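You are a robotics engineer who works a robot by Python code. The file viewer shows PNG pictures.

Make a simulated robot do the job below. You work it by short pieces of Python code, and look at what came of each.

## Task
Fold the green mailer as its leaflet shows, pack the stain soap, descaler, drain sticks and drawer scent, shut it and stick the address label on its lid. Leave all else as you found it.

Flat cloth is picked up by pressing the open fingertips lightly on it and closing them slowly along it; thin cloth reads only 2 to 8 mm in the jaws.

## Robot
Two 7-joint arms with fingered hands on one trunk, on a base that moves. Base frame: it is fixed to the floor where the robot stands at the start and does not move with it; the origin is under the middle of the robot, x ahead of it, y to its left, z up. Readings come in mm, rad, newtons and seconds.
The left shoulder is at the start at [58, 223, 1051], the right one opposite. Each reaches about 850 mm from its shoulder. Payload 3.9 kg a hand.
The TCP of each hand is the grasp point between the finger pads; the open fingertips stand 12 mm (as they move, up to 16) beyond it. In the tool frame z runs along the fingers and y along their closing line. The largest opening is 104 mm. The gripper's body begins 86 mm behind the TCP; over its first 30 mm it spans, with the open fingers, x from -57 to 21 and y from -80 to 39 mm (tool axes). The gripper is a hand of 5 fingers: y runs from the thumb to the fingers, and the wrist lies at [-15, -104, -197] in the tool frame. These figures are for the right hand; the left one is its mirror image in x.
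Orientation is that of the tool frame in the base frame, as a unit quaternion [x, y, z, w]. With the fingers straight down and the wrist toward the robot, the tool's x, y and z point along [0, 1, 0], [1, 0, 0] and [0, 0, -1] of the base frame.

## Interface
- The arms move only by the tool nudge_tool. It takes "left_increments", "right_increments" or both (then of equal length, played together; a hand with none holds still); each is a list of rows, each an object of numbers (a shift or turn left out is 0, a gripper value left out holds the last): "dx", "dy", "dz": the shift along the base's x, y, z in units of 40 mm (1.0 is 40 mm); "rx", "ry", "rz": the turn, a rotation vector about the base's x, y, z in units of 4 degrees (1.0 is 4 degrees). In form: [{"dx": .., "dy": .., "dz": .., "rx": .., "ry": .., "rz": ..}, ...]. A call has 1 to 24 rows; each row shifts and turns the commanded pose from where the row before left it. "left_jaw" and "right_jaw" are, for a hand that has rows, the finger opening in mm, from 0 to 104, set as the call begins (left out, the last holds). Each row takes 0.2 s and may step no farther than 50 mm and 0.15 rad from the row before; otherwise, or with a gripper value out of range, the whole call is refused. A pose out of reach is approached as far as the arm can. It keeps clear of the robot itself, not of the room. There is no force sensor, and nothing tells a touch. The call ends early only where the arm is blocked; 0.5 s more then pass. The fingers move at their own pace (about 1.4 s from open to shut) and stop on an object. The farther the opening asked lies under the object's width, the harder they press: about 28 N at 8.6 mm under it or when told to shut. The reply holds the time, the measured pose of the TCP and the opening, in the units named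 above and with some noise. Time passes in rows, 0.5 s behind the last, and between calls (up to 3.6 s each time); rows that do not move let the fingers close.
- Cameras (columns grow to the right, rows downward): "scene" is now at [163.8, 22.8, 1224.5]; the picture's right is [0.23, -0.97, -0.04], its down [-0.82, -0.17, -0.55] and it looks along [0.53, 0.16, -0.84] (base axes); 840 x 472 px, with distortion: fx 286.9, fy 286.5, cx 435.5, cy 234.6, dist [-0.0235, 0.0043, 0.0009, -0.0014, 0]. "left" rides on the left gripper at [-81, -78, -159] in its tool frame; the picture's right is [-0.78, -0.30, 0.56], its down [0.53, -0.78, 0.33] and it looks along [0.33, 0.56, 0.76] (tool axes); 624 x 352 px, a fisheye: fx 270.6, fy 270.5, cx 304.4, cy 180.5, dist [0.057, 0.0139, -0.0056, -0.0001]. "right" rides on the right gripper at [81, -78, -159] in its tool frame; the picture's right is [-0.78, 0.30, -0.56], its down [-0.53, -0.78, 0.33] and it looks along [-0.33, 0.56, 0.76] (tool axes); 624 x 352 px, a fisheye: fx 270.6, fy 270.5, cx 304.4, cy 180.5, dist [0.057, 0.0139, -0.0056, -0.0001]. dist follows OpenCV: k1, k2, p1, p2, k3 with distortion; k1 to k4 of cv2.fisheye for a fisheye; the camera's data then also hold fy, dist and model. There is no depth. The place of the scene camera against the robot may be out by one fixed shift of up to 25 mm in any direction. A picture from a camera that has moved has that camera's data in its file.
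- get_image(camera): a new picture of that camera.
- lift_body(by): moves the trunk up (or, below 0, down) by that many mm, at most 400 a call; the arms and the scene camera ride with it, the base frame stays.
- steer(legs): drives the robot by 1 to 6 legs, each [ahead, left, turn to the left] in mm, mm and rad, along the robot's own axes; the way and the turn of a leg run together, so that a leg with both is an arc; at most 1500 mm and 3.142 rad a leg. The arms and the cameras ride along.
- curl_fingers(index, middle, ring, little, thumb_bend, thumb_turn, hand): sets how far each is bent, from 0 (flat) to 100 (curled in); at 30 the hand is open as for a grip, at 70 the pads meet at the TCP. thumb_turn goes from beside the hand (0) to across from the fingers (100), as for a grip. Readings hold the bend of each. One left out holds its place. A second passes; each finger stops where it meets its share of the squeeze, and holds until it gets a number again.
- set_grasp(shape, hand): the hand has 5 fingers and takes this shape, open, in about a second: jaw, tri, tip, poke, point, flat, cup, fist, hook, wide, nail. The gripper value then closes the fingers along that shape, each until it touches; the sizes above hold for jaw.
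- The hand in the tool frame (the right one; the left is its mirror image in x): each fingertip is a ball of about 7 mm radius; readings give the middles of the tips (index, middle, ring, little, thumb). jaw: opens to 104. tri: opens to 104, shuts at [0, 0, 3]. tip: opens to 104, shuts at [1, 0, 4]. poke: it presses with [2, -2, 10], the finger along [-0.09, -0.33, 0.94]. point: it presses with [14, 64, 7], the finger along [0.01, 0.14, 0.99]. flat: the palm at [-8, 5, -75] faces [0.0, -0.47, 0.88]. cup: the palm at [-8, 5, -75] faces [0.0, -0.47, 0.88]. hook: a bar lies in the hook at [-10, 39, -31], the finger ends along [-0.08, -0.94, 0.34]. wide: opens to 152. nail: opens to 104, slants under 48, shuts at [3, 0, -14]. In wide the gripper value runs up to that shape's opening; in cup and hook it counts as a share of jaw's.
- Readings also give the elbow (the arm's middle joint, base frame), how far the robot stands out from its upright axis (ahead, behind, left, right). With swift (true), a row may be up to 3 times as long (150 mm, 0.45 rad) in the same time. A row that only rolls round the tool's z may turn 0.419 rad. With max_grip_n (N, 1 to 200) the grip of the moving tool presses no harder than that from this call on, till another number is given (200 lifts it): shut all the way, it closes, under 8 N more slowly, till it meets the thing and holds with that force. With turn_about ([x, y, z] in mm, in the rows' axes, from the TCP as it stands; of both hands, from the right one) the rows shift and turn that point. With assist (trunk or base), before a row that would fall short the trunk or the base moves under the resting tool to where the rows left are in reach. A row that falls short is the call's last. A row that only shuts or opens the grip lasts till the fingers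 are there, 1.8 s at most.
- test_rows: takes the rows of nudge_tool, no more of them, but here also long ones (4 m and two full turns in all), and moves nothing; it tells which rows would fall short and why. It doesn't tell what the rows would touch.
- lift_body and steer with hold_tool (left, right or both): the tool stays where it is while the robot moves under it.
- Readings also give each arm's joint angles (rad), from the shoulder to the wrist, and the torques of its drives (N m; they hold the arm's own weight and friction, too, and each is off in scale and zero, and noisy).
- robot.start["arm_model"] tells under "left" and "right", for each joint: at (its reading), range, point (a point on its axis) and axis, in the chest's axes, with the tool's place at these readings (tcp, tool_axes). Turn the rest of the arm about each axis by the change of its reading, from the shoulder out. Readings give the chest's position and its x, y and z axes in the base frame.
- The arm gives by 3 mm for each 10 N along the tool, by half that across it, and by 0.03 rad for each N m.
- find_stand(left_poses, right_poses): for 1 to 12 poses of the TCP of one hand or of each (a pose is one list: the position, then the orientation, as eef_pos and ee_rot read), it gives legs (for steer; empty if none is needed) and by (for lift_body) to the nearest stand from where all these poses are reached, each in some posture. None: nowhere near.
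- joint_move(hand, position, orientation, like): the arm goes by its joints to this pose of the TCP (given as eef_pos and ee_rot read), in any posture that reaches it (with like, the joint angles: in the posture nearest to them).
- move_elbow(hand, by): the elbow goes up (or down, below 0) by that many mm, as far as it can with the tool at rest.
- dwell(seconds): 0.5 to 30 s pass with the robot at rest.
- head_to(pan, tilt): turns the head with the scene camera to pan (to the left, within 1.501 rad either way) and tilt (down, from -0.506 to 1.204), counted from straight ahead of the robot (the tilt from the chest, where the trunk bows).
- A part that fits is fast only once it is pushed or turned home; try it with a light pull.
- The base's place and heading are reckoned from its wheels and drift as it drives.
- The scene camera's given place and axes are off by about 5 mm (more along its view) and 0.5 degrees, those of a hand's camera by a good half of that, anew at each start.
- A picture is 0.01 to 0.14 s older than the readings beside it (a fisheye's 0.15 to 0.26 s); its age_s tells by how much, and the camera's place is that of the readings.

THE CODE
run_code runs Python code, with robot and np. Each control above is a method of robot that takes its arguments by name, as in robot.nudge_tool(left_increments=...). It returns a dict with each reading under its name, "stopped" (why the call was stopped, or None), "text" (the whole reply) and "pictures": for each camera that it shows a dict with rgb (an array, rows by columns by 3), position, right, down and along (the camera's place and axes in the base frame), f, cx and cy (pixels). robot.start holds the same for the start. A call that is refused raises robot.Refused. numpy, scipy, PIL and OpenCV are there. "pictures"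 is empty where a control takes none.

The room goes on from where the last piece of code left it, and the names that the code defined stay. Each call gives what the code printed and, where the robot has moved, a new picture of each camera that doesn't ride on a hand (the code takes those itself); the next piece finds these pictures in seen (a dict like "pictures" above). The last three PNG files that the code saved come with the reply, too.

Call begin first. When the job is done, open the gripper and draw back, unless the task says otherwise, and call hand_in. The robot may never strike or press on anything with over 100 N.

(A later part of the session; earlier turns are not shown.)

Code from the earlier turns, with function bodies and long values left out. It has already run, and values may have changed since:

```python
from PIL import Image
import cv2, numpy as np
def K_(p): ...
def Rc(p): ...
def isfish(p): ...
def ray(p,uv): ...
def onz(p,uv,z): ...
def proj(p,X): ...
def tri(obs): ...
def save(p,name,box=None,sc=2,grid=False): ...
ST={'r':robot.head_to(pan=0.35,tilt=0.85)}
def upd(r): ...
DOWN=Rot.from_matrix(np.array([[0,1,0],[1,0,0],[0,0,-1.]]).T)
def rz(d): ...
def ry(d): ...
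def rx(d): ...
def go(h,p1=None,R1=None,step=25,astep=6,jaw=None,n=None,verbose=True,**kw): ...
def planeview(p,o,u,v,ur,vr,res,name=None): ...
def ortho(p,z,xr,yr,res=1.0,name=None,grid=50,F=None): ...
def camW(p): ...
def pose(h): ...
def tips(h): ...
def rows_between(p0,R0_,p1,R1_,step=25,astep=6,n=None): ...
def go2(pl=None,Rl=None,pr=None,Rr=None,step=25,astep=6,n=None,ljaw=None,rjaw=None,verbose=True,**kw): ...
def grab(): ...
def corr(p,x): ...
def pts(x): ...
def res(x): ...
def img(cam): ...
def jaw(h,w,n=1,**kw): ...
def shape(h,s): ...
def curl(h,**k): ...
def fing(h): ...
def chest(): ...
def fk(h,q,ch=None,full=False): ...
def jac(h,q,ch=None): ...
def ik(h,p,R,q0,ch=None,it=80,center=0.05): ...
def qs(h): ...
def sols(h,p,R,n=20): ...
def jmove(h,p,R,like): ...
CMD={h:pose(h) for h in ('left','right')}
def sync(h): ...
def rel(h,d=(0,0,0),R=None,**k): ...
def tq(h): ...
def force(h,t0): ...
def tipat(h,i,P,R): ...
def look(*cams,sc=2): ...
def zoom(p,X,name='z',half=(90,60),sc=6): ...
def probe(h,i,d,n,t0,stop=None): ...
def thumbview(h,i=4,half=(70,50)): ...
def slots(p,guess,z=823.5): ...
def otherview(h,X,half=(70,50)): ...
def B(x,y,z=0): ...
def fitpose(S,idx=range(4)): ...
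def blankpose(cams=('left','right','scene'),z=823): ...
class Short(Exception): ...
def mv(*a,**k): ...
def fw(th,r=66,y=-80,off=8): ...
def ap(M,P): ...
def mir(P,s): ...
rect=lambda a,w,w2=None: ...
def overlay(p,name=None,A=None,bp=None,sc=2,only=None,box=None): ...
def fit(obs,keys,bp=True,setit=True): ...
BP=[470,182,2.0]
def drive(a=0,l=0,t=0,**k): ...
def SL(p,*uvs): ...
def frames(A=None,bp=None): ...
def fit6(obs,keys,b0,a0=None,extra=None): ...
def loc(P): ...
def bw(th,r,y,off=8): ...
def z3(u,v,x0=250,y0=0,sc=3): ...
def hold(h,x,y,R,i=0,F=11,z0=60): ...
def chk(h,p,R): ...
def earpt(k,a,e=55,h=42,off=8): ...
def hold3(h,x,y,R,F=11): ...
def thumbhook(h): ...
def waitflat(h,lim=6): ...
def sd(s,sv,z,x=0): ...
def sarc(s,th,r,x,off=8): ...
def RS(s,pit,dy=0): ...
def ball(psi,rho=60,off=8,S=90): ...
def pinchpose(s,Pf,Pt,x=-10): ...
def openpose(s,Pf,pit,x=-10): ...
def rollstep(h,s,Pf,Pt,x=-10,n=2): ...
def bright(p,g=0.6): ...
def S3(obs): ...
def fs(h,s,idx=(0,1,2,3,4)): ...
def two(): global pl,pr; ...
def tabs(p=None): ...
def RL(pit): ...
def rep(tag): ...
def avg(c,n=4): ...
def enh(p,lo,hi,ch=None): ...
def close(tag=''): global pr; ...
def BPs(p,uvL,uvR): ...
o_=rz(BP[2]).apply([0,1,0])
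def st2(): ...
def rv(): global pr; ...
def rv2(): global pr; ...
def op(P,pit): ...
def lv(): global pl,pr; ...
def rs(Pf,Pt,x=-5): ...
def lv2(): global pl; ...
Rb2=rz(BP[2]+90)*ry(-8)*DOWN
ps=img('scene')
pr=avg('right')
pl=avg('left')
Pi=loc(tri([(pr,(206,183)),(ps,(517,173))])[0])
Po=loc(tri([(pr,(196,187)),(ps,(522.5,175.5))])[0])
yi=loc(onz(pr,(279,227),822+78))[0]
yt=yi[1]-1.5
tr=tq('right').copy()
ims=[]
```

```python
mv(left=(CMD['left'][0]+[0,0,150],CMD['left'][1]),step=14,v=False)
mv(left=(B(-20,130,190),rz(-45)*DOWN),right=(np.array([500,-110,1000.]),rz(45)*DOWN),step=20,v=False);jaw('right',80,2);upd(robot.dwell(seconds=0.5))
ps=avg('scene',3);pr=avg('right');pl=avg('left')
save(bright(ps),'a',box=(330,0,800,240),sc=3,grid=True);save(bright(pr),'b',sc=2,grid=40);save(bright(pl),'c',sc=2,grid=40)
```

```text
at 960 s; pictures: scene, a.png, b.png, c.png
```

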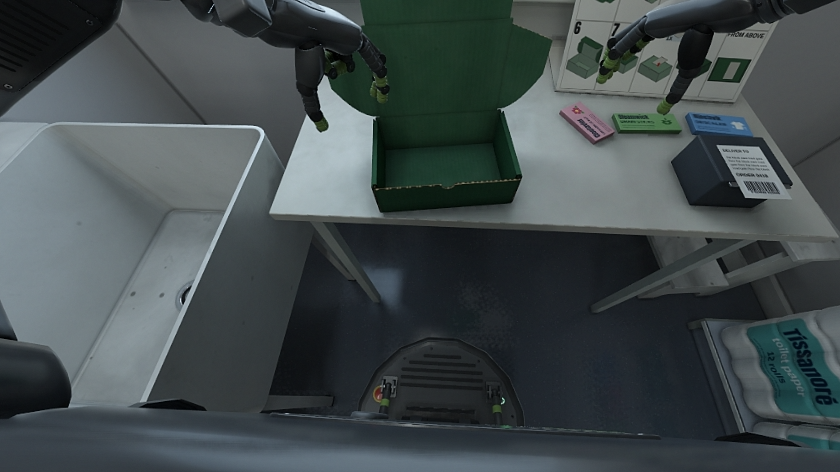

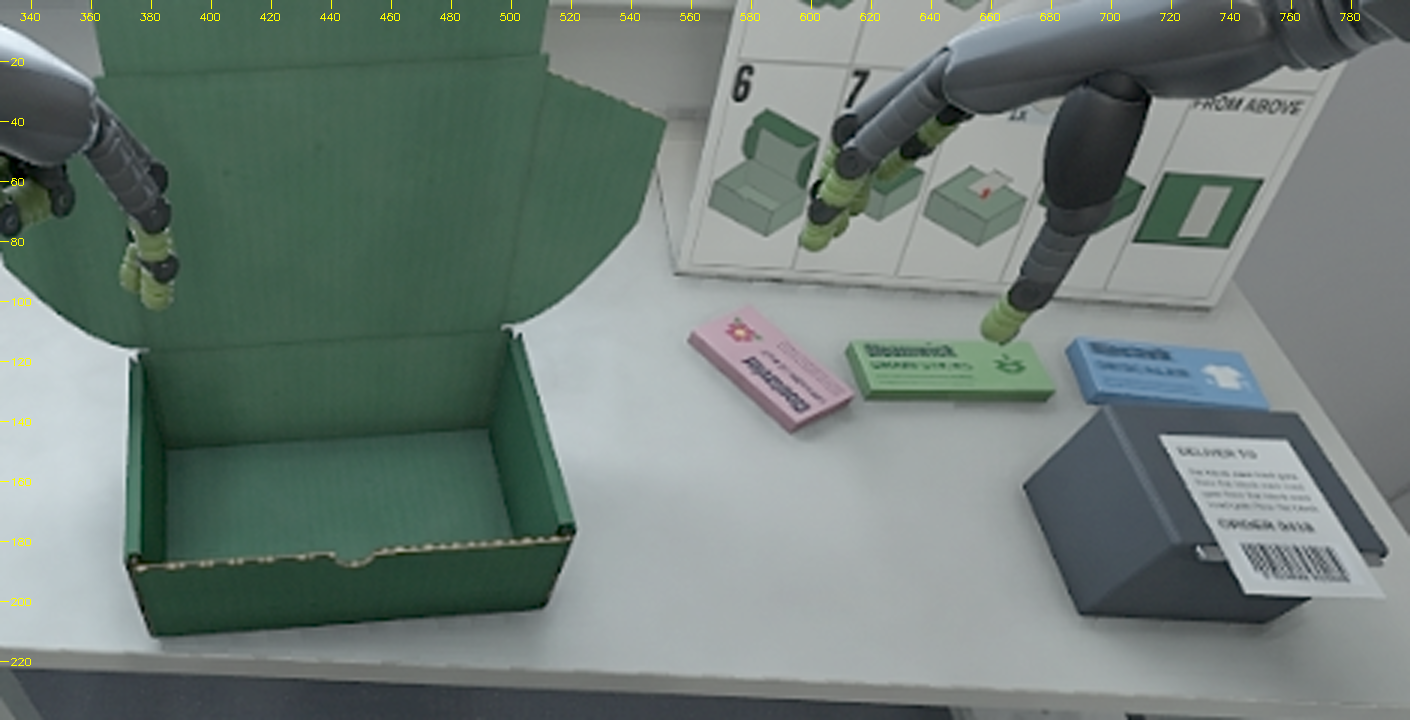

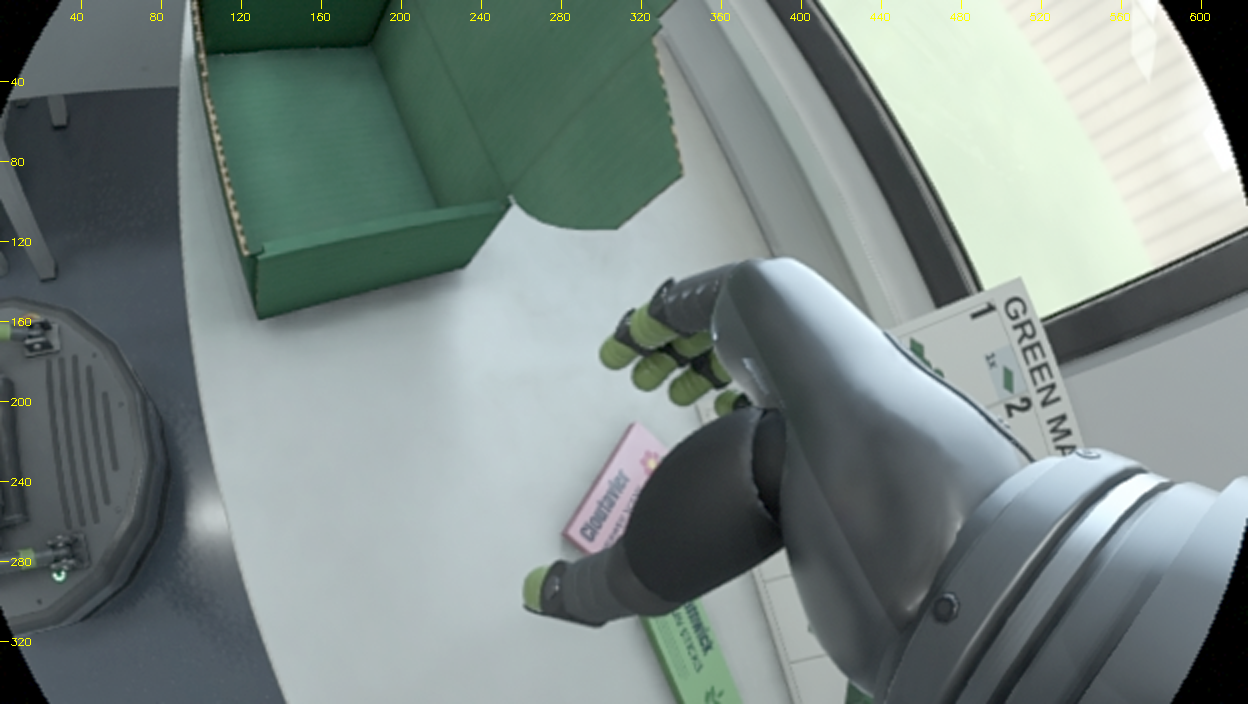

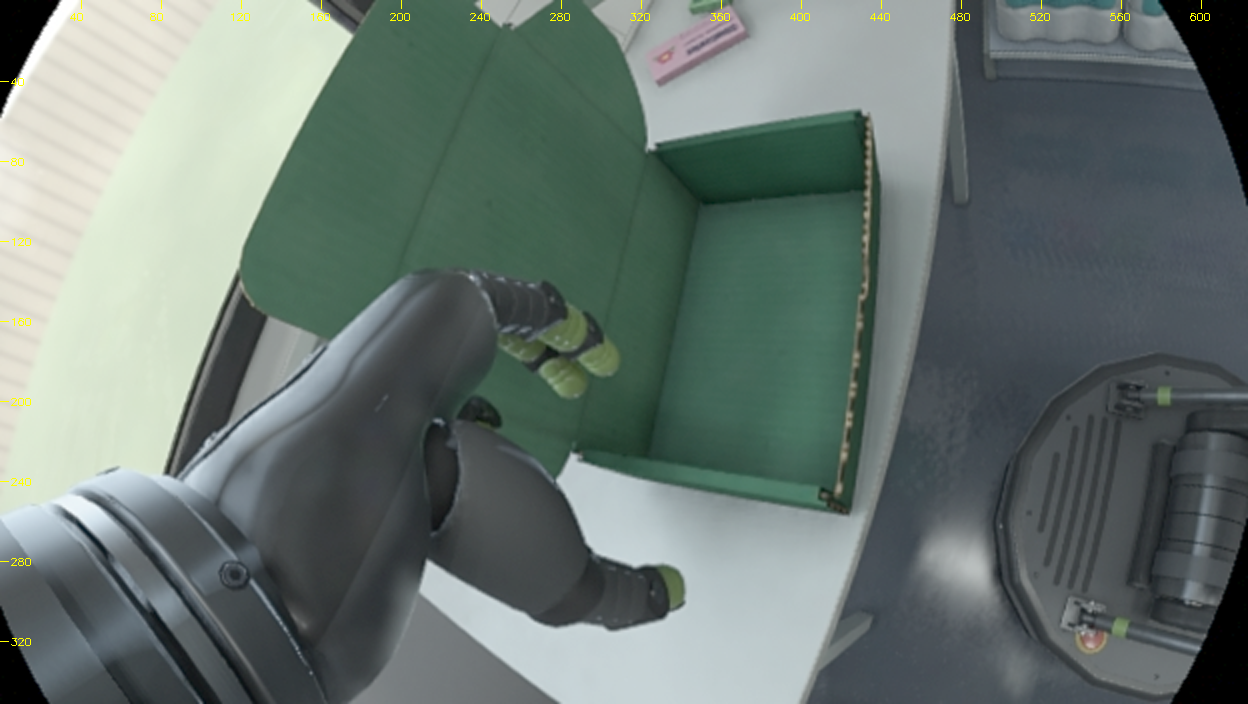

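```python
jaw('right',0,1)
mv(right=(np.array([590,-60,985.]),rz(50)*ry(-12)*DOWN),step=20,v=False);upd(robot.dwell(seconds=0.8))
p1=avg('right');save(bright(p1),'a',sc=2,grid=40)
mv(right=(np.array([600,-270,1000.]),rz(5)*ry(-18)*DOWN),step=20,v=False);upd(robot.dwell(seconds=0.8))
p2=avg('right');save(bright(p2),'b',sc=2,grid=40)
ps=avg('scene',3);save(bright(ps),'c',box=(540,80,800,220),sc=6,grid=True)
```

```text
at 969 s; pictures: scene, a.png, b.png, c.png
```

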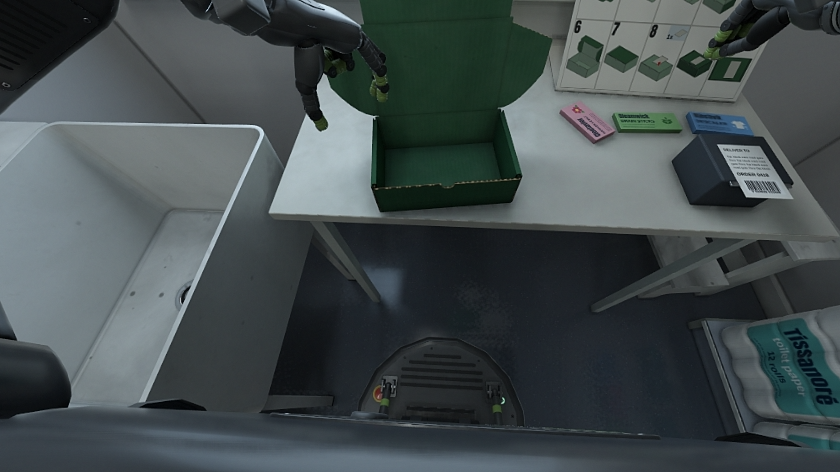

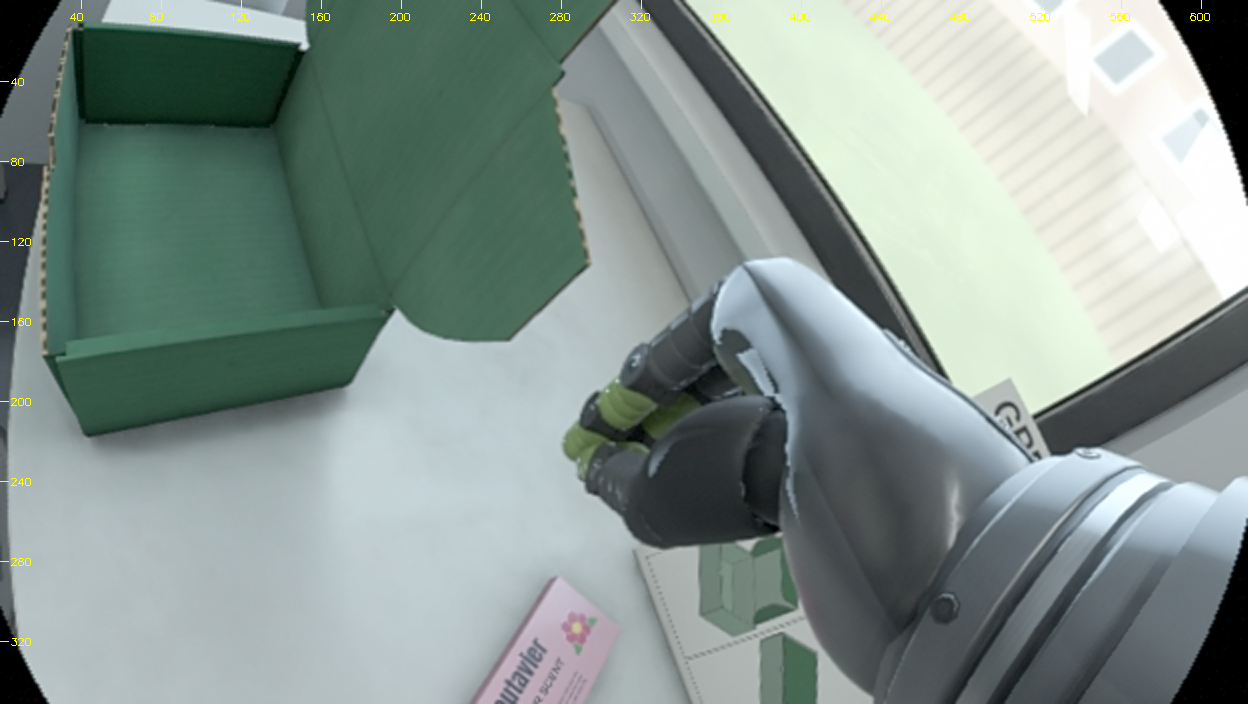

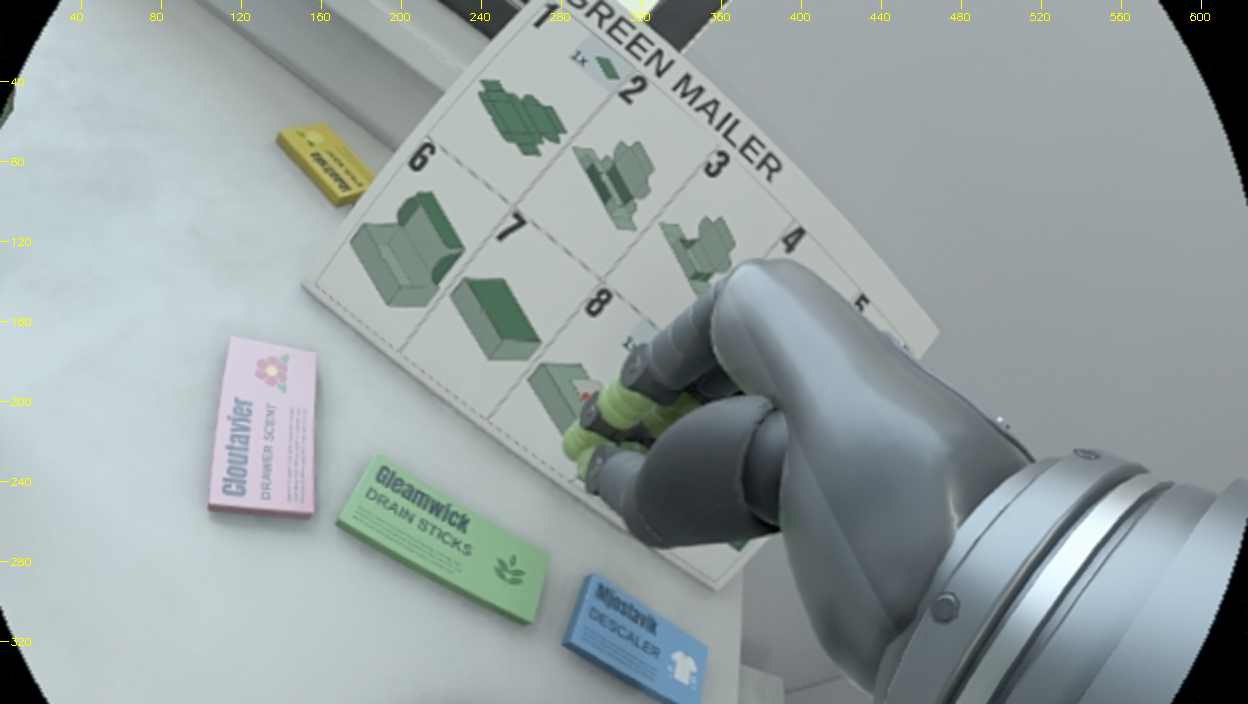

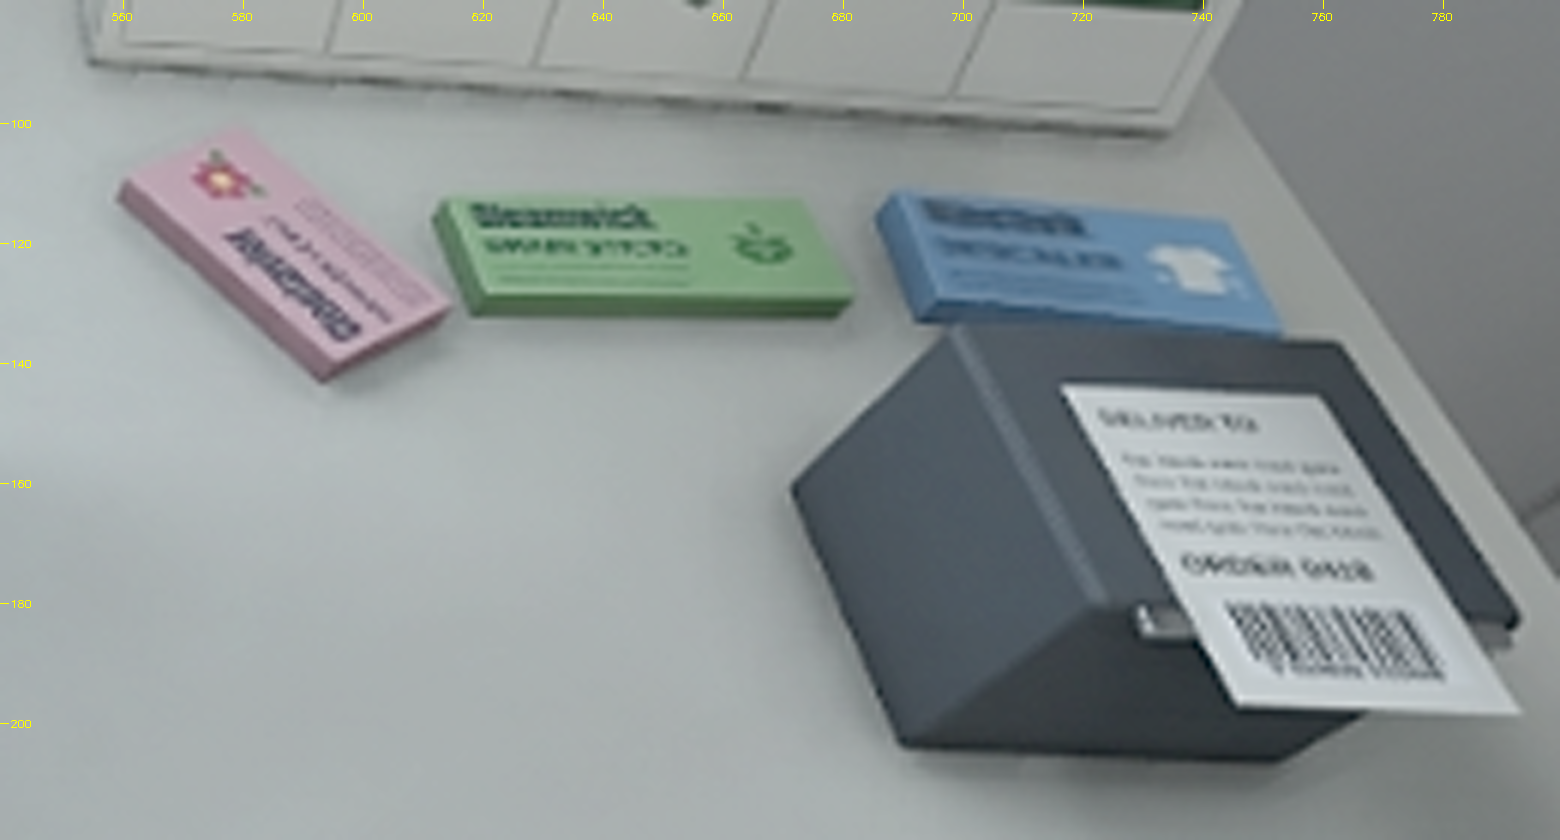

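```python
def T2(*o):
    r=tri(list(o));return r[0].round(1),r[1]
print('pink',T2((p2,(115.5,168.5)),(ps,(560,109.5)),(p1,(278,288))),T2((p2,(157.5,176)),(ps,(578.5,100.5)),(p1,(308.5,315))),T2((p2,(104,252)),(ps,(595,140))),T2((p2,(156.5,256.5)),(ps,(614.5,130.5))))
print('green',T2((p2,(188.5,228)),(ps,(613.5,112.3))),T2((p2,(168,260)),(ps,(620,128.7))),T2((p2,(266,310)),(ps,(682,129))),T2((p2,(274,276)),(ps,(673,112.5))))
print('blue',T2((p2,(294.5,287)),(ps,(688.5,111))),T2((p2,(284,320)),(ps,(695,130))),T2((p2,(353,322)),(ps,(743.5,116))))
for z in (836,):
  print('yellow',[onz(p2,uv,z)[0].round(0).tolist() for uv in ((138,66),(163,62),(187,87),(167,98))])
  print('pink',[onz(p2,uv,z)[0].round(0).tolist() for uv in ((115.5,168.5),(157.5,176),(156.5,256.5),(104,252))])
  print('green',[onz(p2,uv,z)[0].round(0).tolist() for uv in ((188.5,228),(168,260),(266,310),(274,276))])
  print('blue',[onz(p2,uv,z)[0].round(0).tolist() for uv in ((294.5,287),(284,320),(353,322))])
print('leaflet foot',onz(p2,(151,143),822),onz(p2,(358,294),822),onz(ps,(555,90),822),onz(ps,(734,102),822))
print('printer foot',onz(ps,(671.5,161),822),onz(ps,(690,203.5),822),onz(ps,(752,206.5),822))
print('pink side',onz(ps,(593.5,143),822),onz(ps,(559,112.5),822),'green',onz(ps,(618.5,132.2),822),onz(ps,(679,132.5),822))
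```

```text
pink (array([661.6, -93.3, 829.9]), [0.3, 0.5, 0.7]) (array([ 690.4, -139.9,  832.7]), [0.7, 1.6, 2.2]) (array([ 568.8, -150.8,  832.3]), [0.0, 0.0]) (array([ 599.2, -198.5,  832.6]), [0.1, 0.1])
green (array([ 655.3, -210.4,  832.6]), [1.0, 1.0]) (array([ 603.3, -210.9,  833.9]), [0.4, 0.4]) (array([ 610.9, -343.6,  835.3]), [1.4, 1.4]) (array([ 658.9, -338.6,  838.1]), [1.4, 1.4])
blue (array([ 657.9, -369.4,  843.7]), [0.2, 0.2]) (array([ 611. , -372.8,  833.9]), [1.3, 1.3]) (array([ 655.9, -491.5,  839. ]), [2.0, 2.0])
yellow [[844.0, 30.0, 836.0], [902.0, 16.0, 836.0], [886.0, -57.0, 836.0], [825.0, -55.0, 836.0]]
pink [[658.0, -95.0, 836.0], [688.0, -140.0, 836.0], [598.0, -199.0, 836.0], [568.0, -151.0, 836.0]]
green [[652.0, -211.0, 836.0], [602.0, -211.0, 836.0], [612.0, -342.0, 836.0], [662.0, -339.0, 836.0]]
blue [[663.0, -374.0, 836.0], [611.0, -371.0, 836.0], [659.0, -492.0, 836.0]]
leaflet foot [[738.387 -95.322 822.   ]] [[ 725.362 -513.287  822.   ]] [[740.875 -95.984 822.   ]] [[ 725.308 -518.646  822.   ]]
printer foot [[ 529.806 -304.885  822.   ]] [[ 425.487 -305.559  822.   ]] [[ 425.256 -423.042  822.   ]]
pink side [[ 570.711 -152.917  822.   ]] [[661.577 -93.54  822.   ]] green [[ 606.372 -214.705  822.   ]] [[ 613.926 -349.311  822.   ]]
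at 969 s; pictures: none, as the robot has not moved
```

```python
print(ST['r']['robot x, y, heading'] if 'robot x, y, heading' in ST['r'] else [k for k in ST['r']])
mv(right=(np.array([390,-170,1010.]),rz(15)*DOWN),left=(np.array([300,500,1000.]),rz(-25)*DOWN),step=22,v=False)
print(ST['r']['left_elbow'],ST['r']['right_elbow'],qs('left'),qs('right'),ST['r']['stands out'])
```

```text
[-60.5, 131.2, 0.355]
[-293.7, 624.6, 1124.6] [212.0, -350.9, 1116.6] [ 1.583  1.883 -1.161  2.372  1.773 -1.138  0.094] [ 1.616  1.482 -1.159  2.236  1.475 -1.293  0.525] [455.0, 403.0, 610.0, 617.0]
at 973 s; pictures: scene
```

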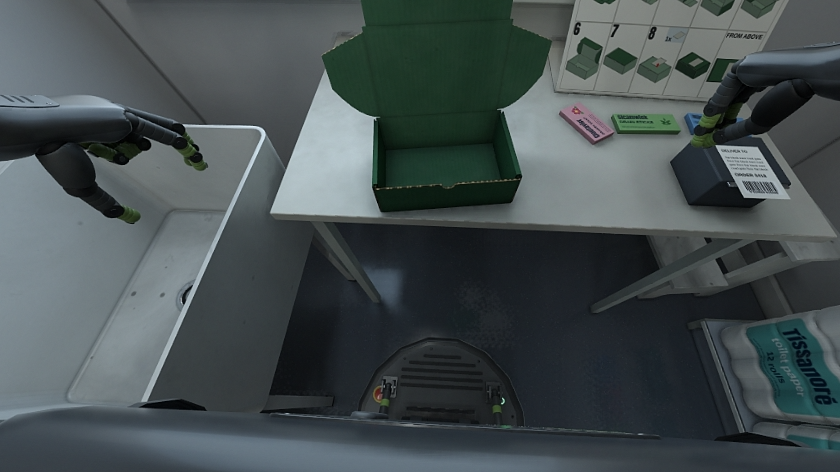

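```python
drive(153,-93,0)
upd(robot.head_to(pan=-0.15,tilt=0.85))
ps=avg('scene',3);save(bright(ps,0.75),'a',sc=2,grid=40)
print(pose('left')[0],pose('right')[0])
```

```text
None [139.048  56.374   0.   ] 0.362
[443.759 409.634 996.4  ] [ 538.55  -259.433 1009.1  ]
at 976 s; pictures: scene, a.png
```

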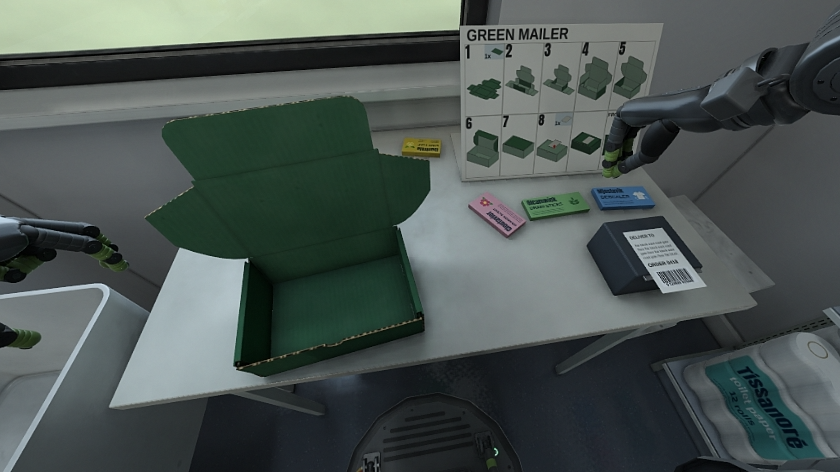

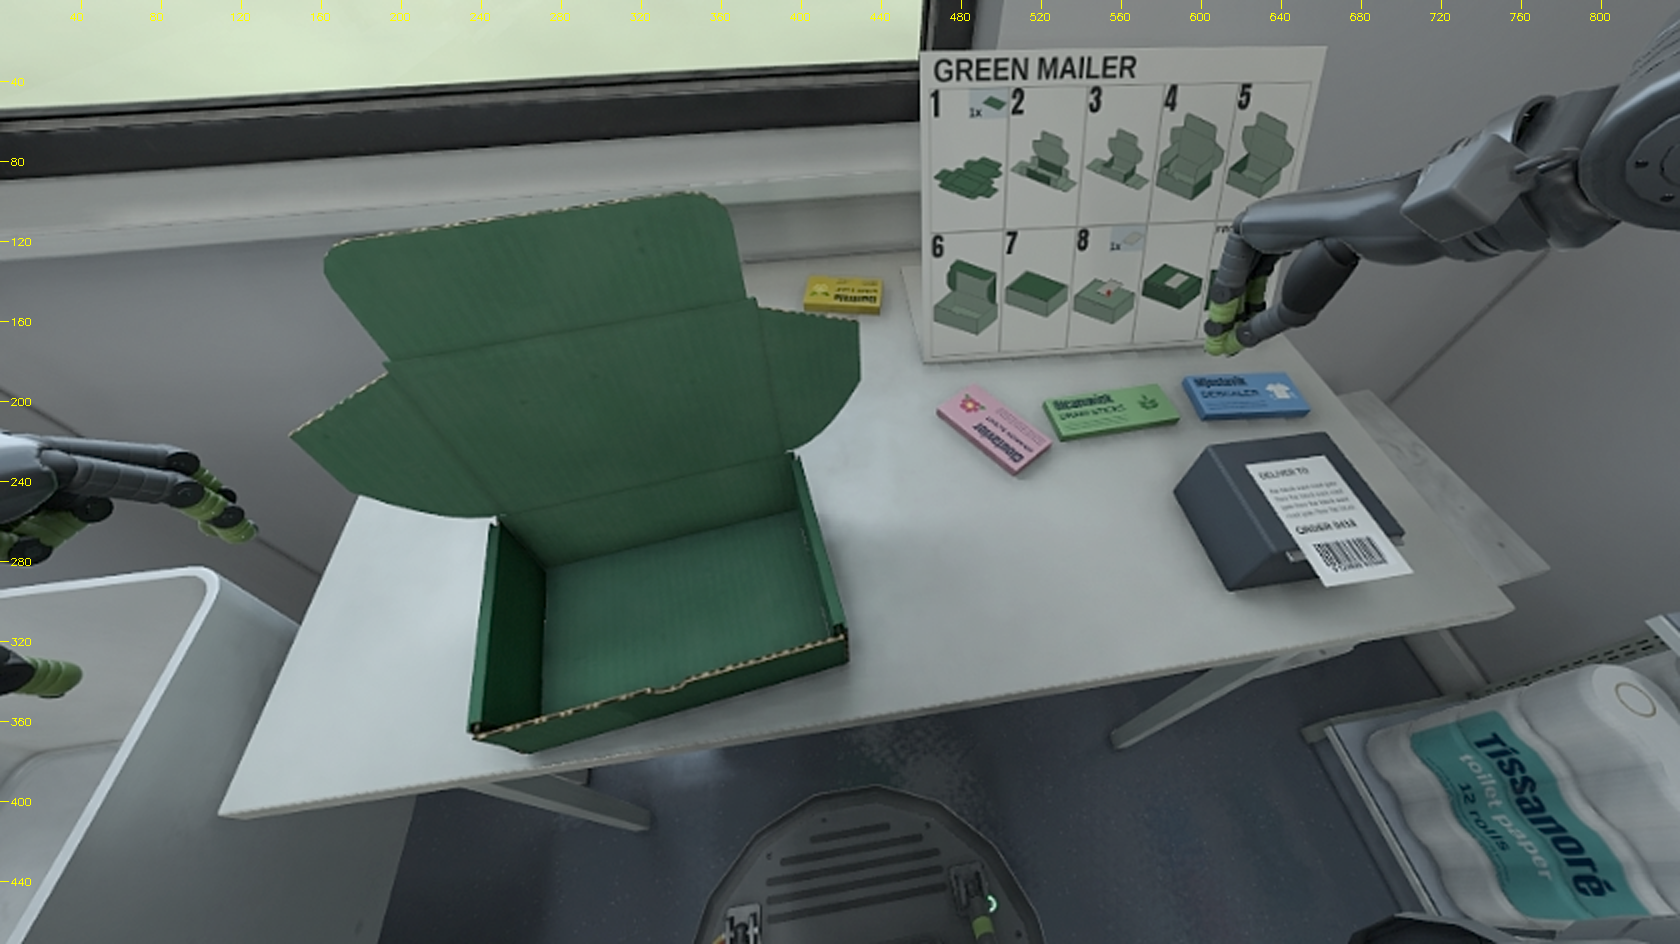

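```python
print(BPs(ps,(262.5,376),(424,329.5)))
print('soap',[onz(ps,uv,835)[0].round(0).tolist() for uv in ((402.5,138),(441,139.5),(440,153),(402,151.5))])
print('leaflet foot',onz(ps,(461,181),822),onz(ps,(451,134),822))
Rs=rz(-8)*DOWN
chk('right',(720,-25,960),Rs);chk('right',(864,-10,832),Rs)
shape('right','tri')
mv(right=[(np.array([600,-130,1000.]),rz(0)*DOWN),(np.array([680,-80,960.]),rz(10)*ry(-10)*DOWN)],rjaw=84,step=20,v=False);upd(robot.dwell(seconds=0.8))
p1=avg('right');save(bright(p1),'a',sc=2,grid=40)
ps=avg('scene',3);save(bright(ps),'b',box=(340,20,560,240),sc=5,grid=True);print(ST['r']['right_elbow'])
```

```text
([np.float64(469.1), np.float64(169.8), np.float64(8.2)], np.float64(244.33053848854883))
soap [[902.0, 32.0, 835.0], [883.0, -65.0, 835.0], [829.0, -54.0, 835.0], [847.0, 38.0, 835.0]]
leaflet foot [[738.637 -88.768 822.   ]] [[921.347 -98.584 822.   ]]
ik [ 1.78  0.46 -1.58  1.62  1.05 -1.44  1.33] e 0.0 m 0.57 elbow [ 476. -295. 1145.] wrist [ 614.  -25. 1157.]
ik [ 1.44  0.05 -1.29  0.66  0.75 -1.09  0.85] e 0.0 m 0.45 elbow [ 497. -163. 1041.] wrist [ 758.  -10. 1029.]
[527.3, -214.8, 1087.7]
at 981 s; pictures: scene, a.png, b.png
```

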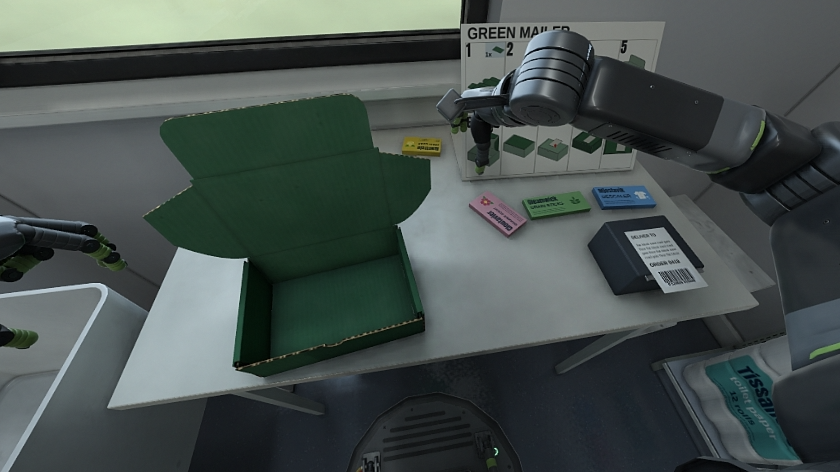

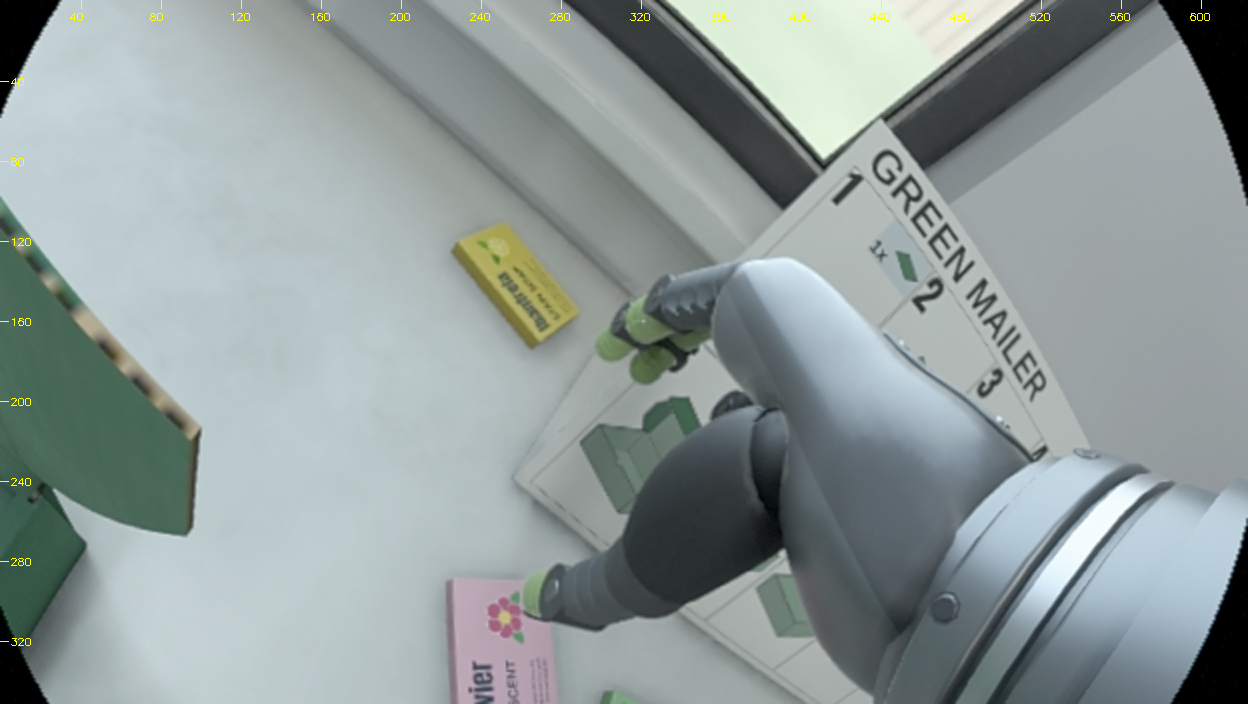

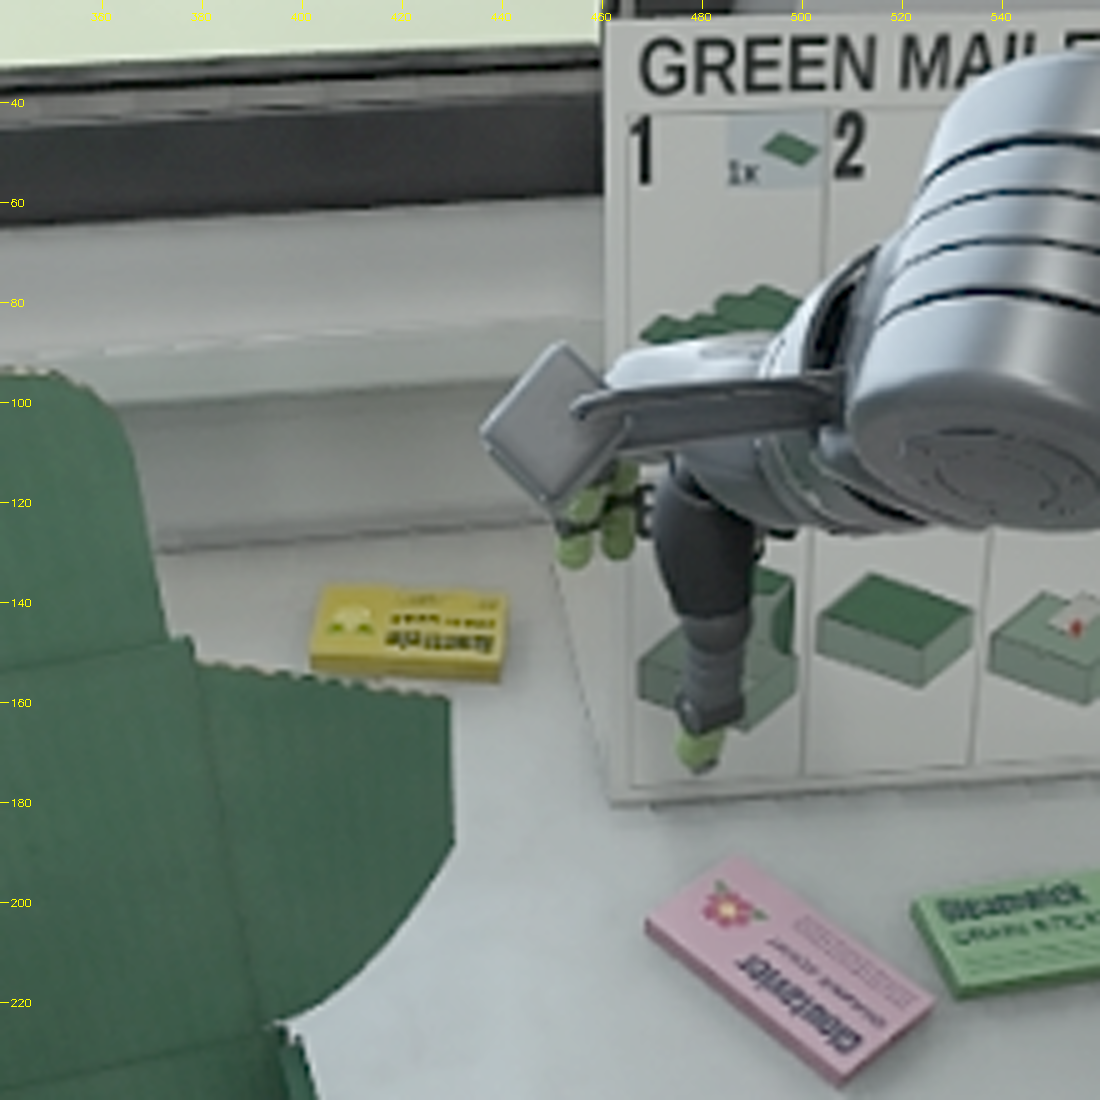

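```python
def xz(pa,ua,pb,ub):
    a0=pa['position'];a1=onz(pa,ua,822)[0];b0=pb['position'];b1=onz(pb,ub,822)[0]
    A=np.array([(a1-a0)[[0,2]],-(b1-b0)[[0,2]]]).T;t=np.linalg.solve(A,(b0-a0)[[0,2]]);return (a0+t[0]*(a1-a0)).round(0)
print('sill top',xz(ps,(400,87),p1,(300,52)),'bottom',xz(ps,(400,98.5),p1,(270,57)),'table back',onz(ps,(400,128),822))
print('leaflet top left',T2((ps,(459.5,23.5)),(p1,(441,59))),'foot',T2((ps,(461.5,180)),(p1,(257,239))))
C=[T2((p1,a),(ps,b)) for a,b in (((251.5,111.5),(404,136.3)),((289,155.5),(441.3,138.5)),((269,171),(440,151)),((228.5,121.5),(401.5,149.5)))];print(C)
for z in (834,837): print([onz(p1,a,z)[0].round(0).tolist() for a in ((251.5,111.5),(289,155.5),(269,171),(228.5,121.5))])
print(onz(p1,(266.5,173.5),822),onz(p1,(226,125.5),822))
save(bright(p1),'a',box=(215,100,305,185),sc=10,grid=10)
```

```text
sill top [895.  28. 966.] bottom [1228.   21.  761.] table back [[961.178  35.818 822.   ]]
leaflet top left (array([ 874.8,  -92.2, 1087.6]), [2.0, 2.0]) foot (array([740.4, -91.1, 821. ]), [1.7, 1.7])
[(array([918.4,  28. , 824. ]), [0.7, 0.7]), (array([892.4, -65.8, 828.2]), [0.7, 0.7]), (array([822.8, -52.1, 842.7]), [0.5, 0.5]), (array([859.6,  38.7, 827.6]), [0.8, 0.8])]
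[[905.0, 26.0, 834.0], [886.0, -64.0, 834.0], [831.0, -54.0, 834.0], [852.0, 37.0, 834.0]]
[[901.0, 25.0, 837.0], [882.0, -64.0, 837.0], [828.0, -53.0, 837.0], [848.0, 36.0, 837.0]]
[[836.057 -54.324 822.   ]] [[854.589  37.065 822.   ]]
at 981 s; pictures: a.png
```

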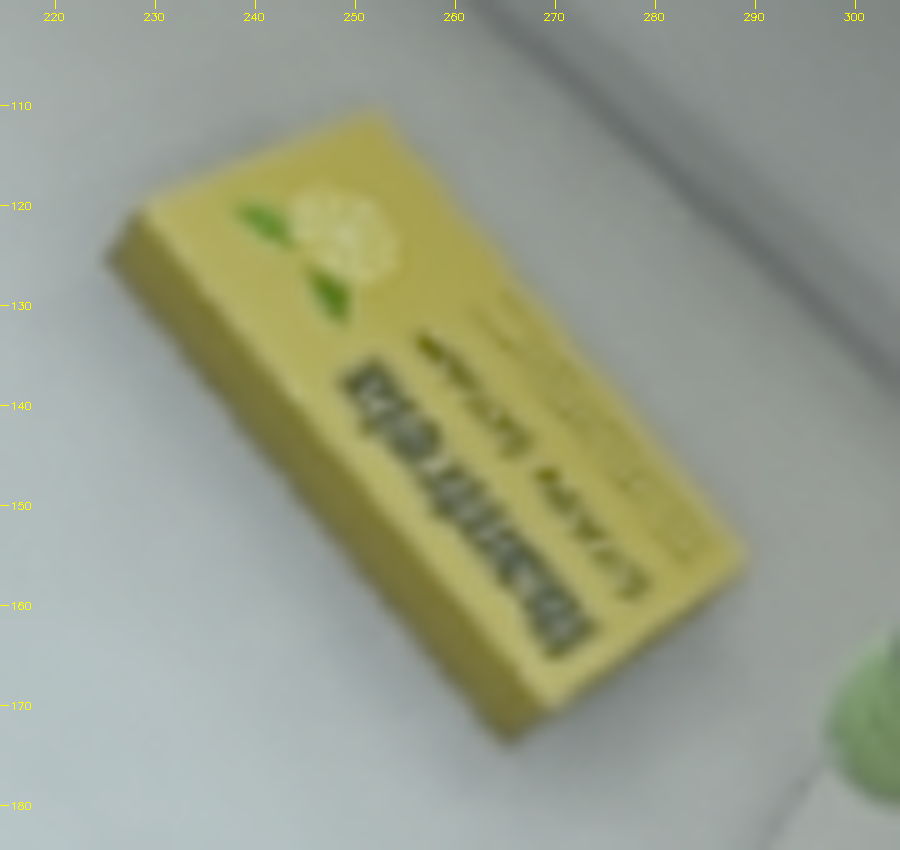

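```python
Rs=rz(-12)*DOWN
chk('right',(770,0,1110),Rs)
mv(right=[(np.array([700,-50,1080.]),rz(0)*DOWN),(np.array([770,0,1110.]),Rs)],step=20,v=False);upd(robot.dwell(seconds=0.8))
p2=avg('right');save(bright(p2,0.8),'a',sc=2,grid=40);print(p2['position'],p1['position'],ps['position'])
```

```text
ik [ 2.05  0.22 -1.57  1.13  1.3  -1.52  1.1 ] e 0.0 m 0.49 elbow [ 478. -219. 1231.] wrist [ 665.    7. 1307.]
[ 708.363   96.55  1268.605] [ 562.265  -19.967 1102.799] [ 264.605   48.515 1280.086]
at 985 s; pictures: scene, a.png
```

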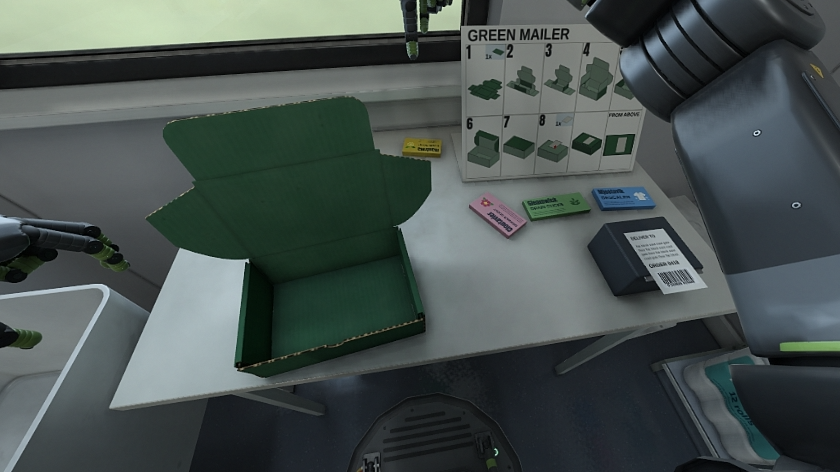

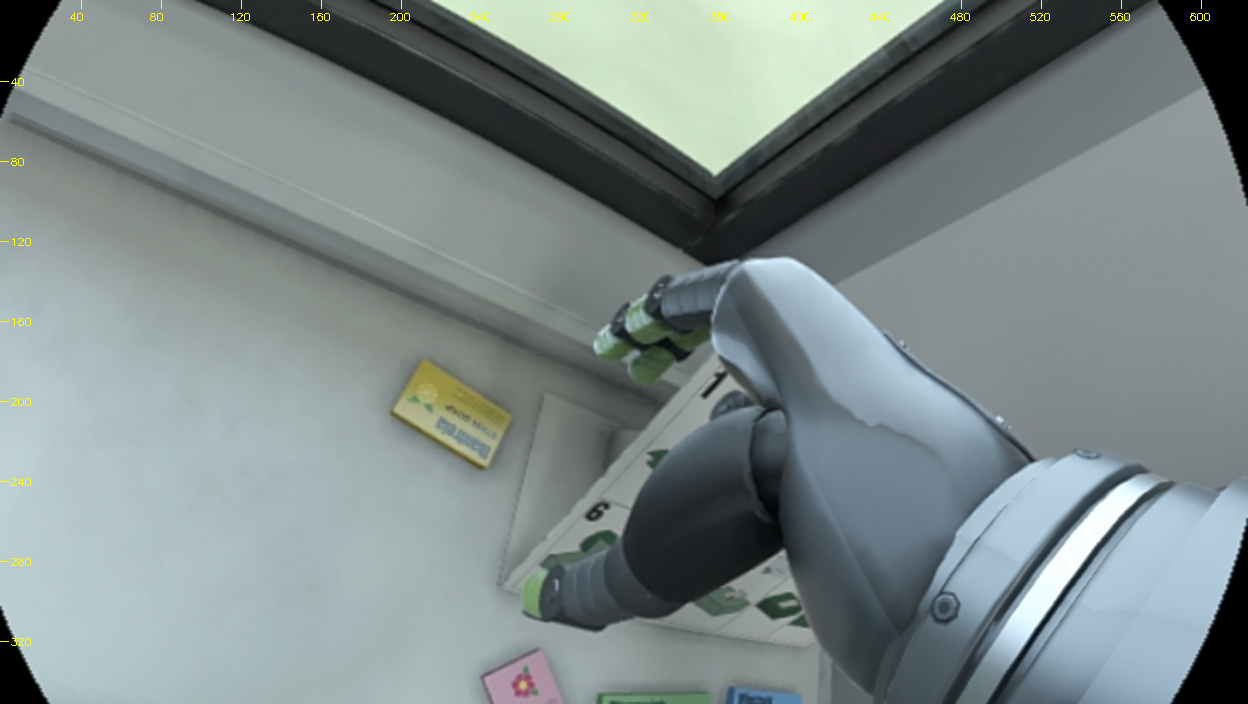

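```python
print('sill top',xz(ps,(400,87),p2,(240,140)),xz(p1,(300,52),p2,(240,140)),'bottom',xz(ps,(400,98.5),p2,(232,149)),xz(p1,(270,57),p2,(232,149)),'table back',onz(p2,(230,160),822))
C=[T2((p2,a),(p1,b)) for a,b in (((212.5,180),(251.5,110.5)),((256.5,208),(289.5,155)),((243.5,231.5),(269,171)),((196.5,203),(228,120.5)))];print(C)
C=np.array([onz(p2,a,834)[0] for a in ((212.5,180),(256.5,208),(243.5,231.5),(196.5,203))]);print(C.round(0),C.mean(0))
print('leaflet base',onz(p2,(271.5,197),824),onz(p2,(249.5,292),824))
```

```text
sill top [928.  27. 950.] [925.  28. 954.] bottom [925.  30. 924.] [932.  59. 913.] table back [[964.607   4.427 822.   ]]
[(array([906.4,  26.7, 834.4]), [0.5, 0.5]), (array([886.5, -64.8, 835.4]), [0.6, 0.6]), (array([839.8, -54.7, 825.5]), [0.1, 0.1]), (array([859. ,  39.5, 828.2]), [0.2, 0.2])]
[[907.  26. 834.]
 [887. -66. 834.]
 [837. -52. 834.]
 [857.  40. 834.]] [872.139 -12.893 834.   ]
leaflet base [[924.16  -95.006 824.   ]] [[739.71  -88.977 824.   ]]
at 985 s; pictures: none, as the robot has not moved
```

```python
shape('right','point');upd(robot.dwell(seconds=1))
Rk=rz(-3)*ry(-10)*DOWN
for P in ((830,-5,880),(916,-5,831)): chk('right',*tipat('right',0,P,Rk))
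mv(right=[tipat('right',0,(815,-15,1000),Rk),tipat('right',0,(835,-5,875),Rk)],step=15,v=False)
mv(right=tipat('right',0,(916,-5,858),Rk),step=10,v=False);upd(robot.dwell(seconds=0.6))
print(tips('right')[0],ST['r']['right_elbow'])
p1=avg('right');save(bright(p1),'a',sc=2,grid=40);save(bright(img('scene')),'b',box=(340,20,560,240),sc=5,grid=True)
```

```text
ik [ 1.39  0.43 -1.39  1.55  0.56 -1.31  1.23] e 0.0 m 0.7 elbow [ 474. -283. 1033.] wrist [ 630.  -23. 1046.]
ik [ 1.32  0.22 -1.28  1.03  0.51 -1.04  1.  ] e 0.0 m 0.62 elbow [ 484. -218. 1006.] wrist [716. -23. 997.]
[917.247  -5.057 858.752] [541.7, -43.4, 1048.9]
at 994 s; pictures: scene, a.png, b.png
```

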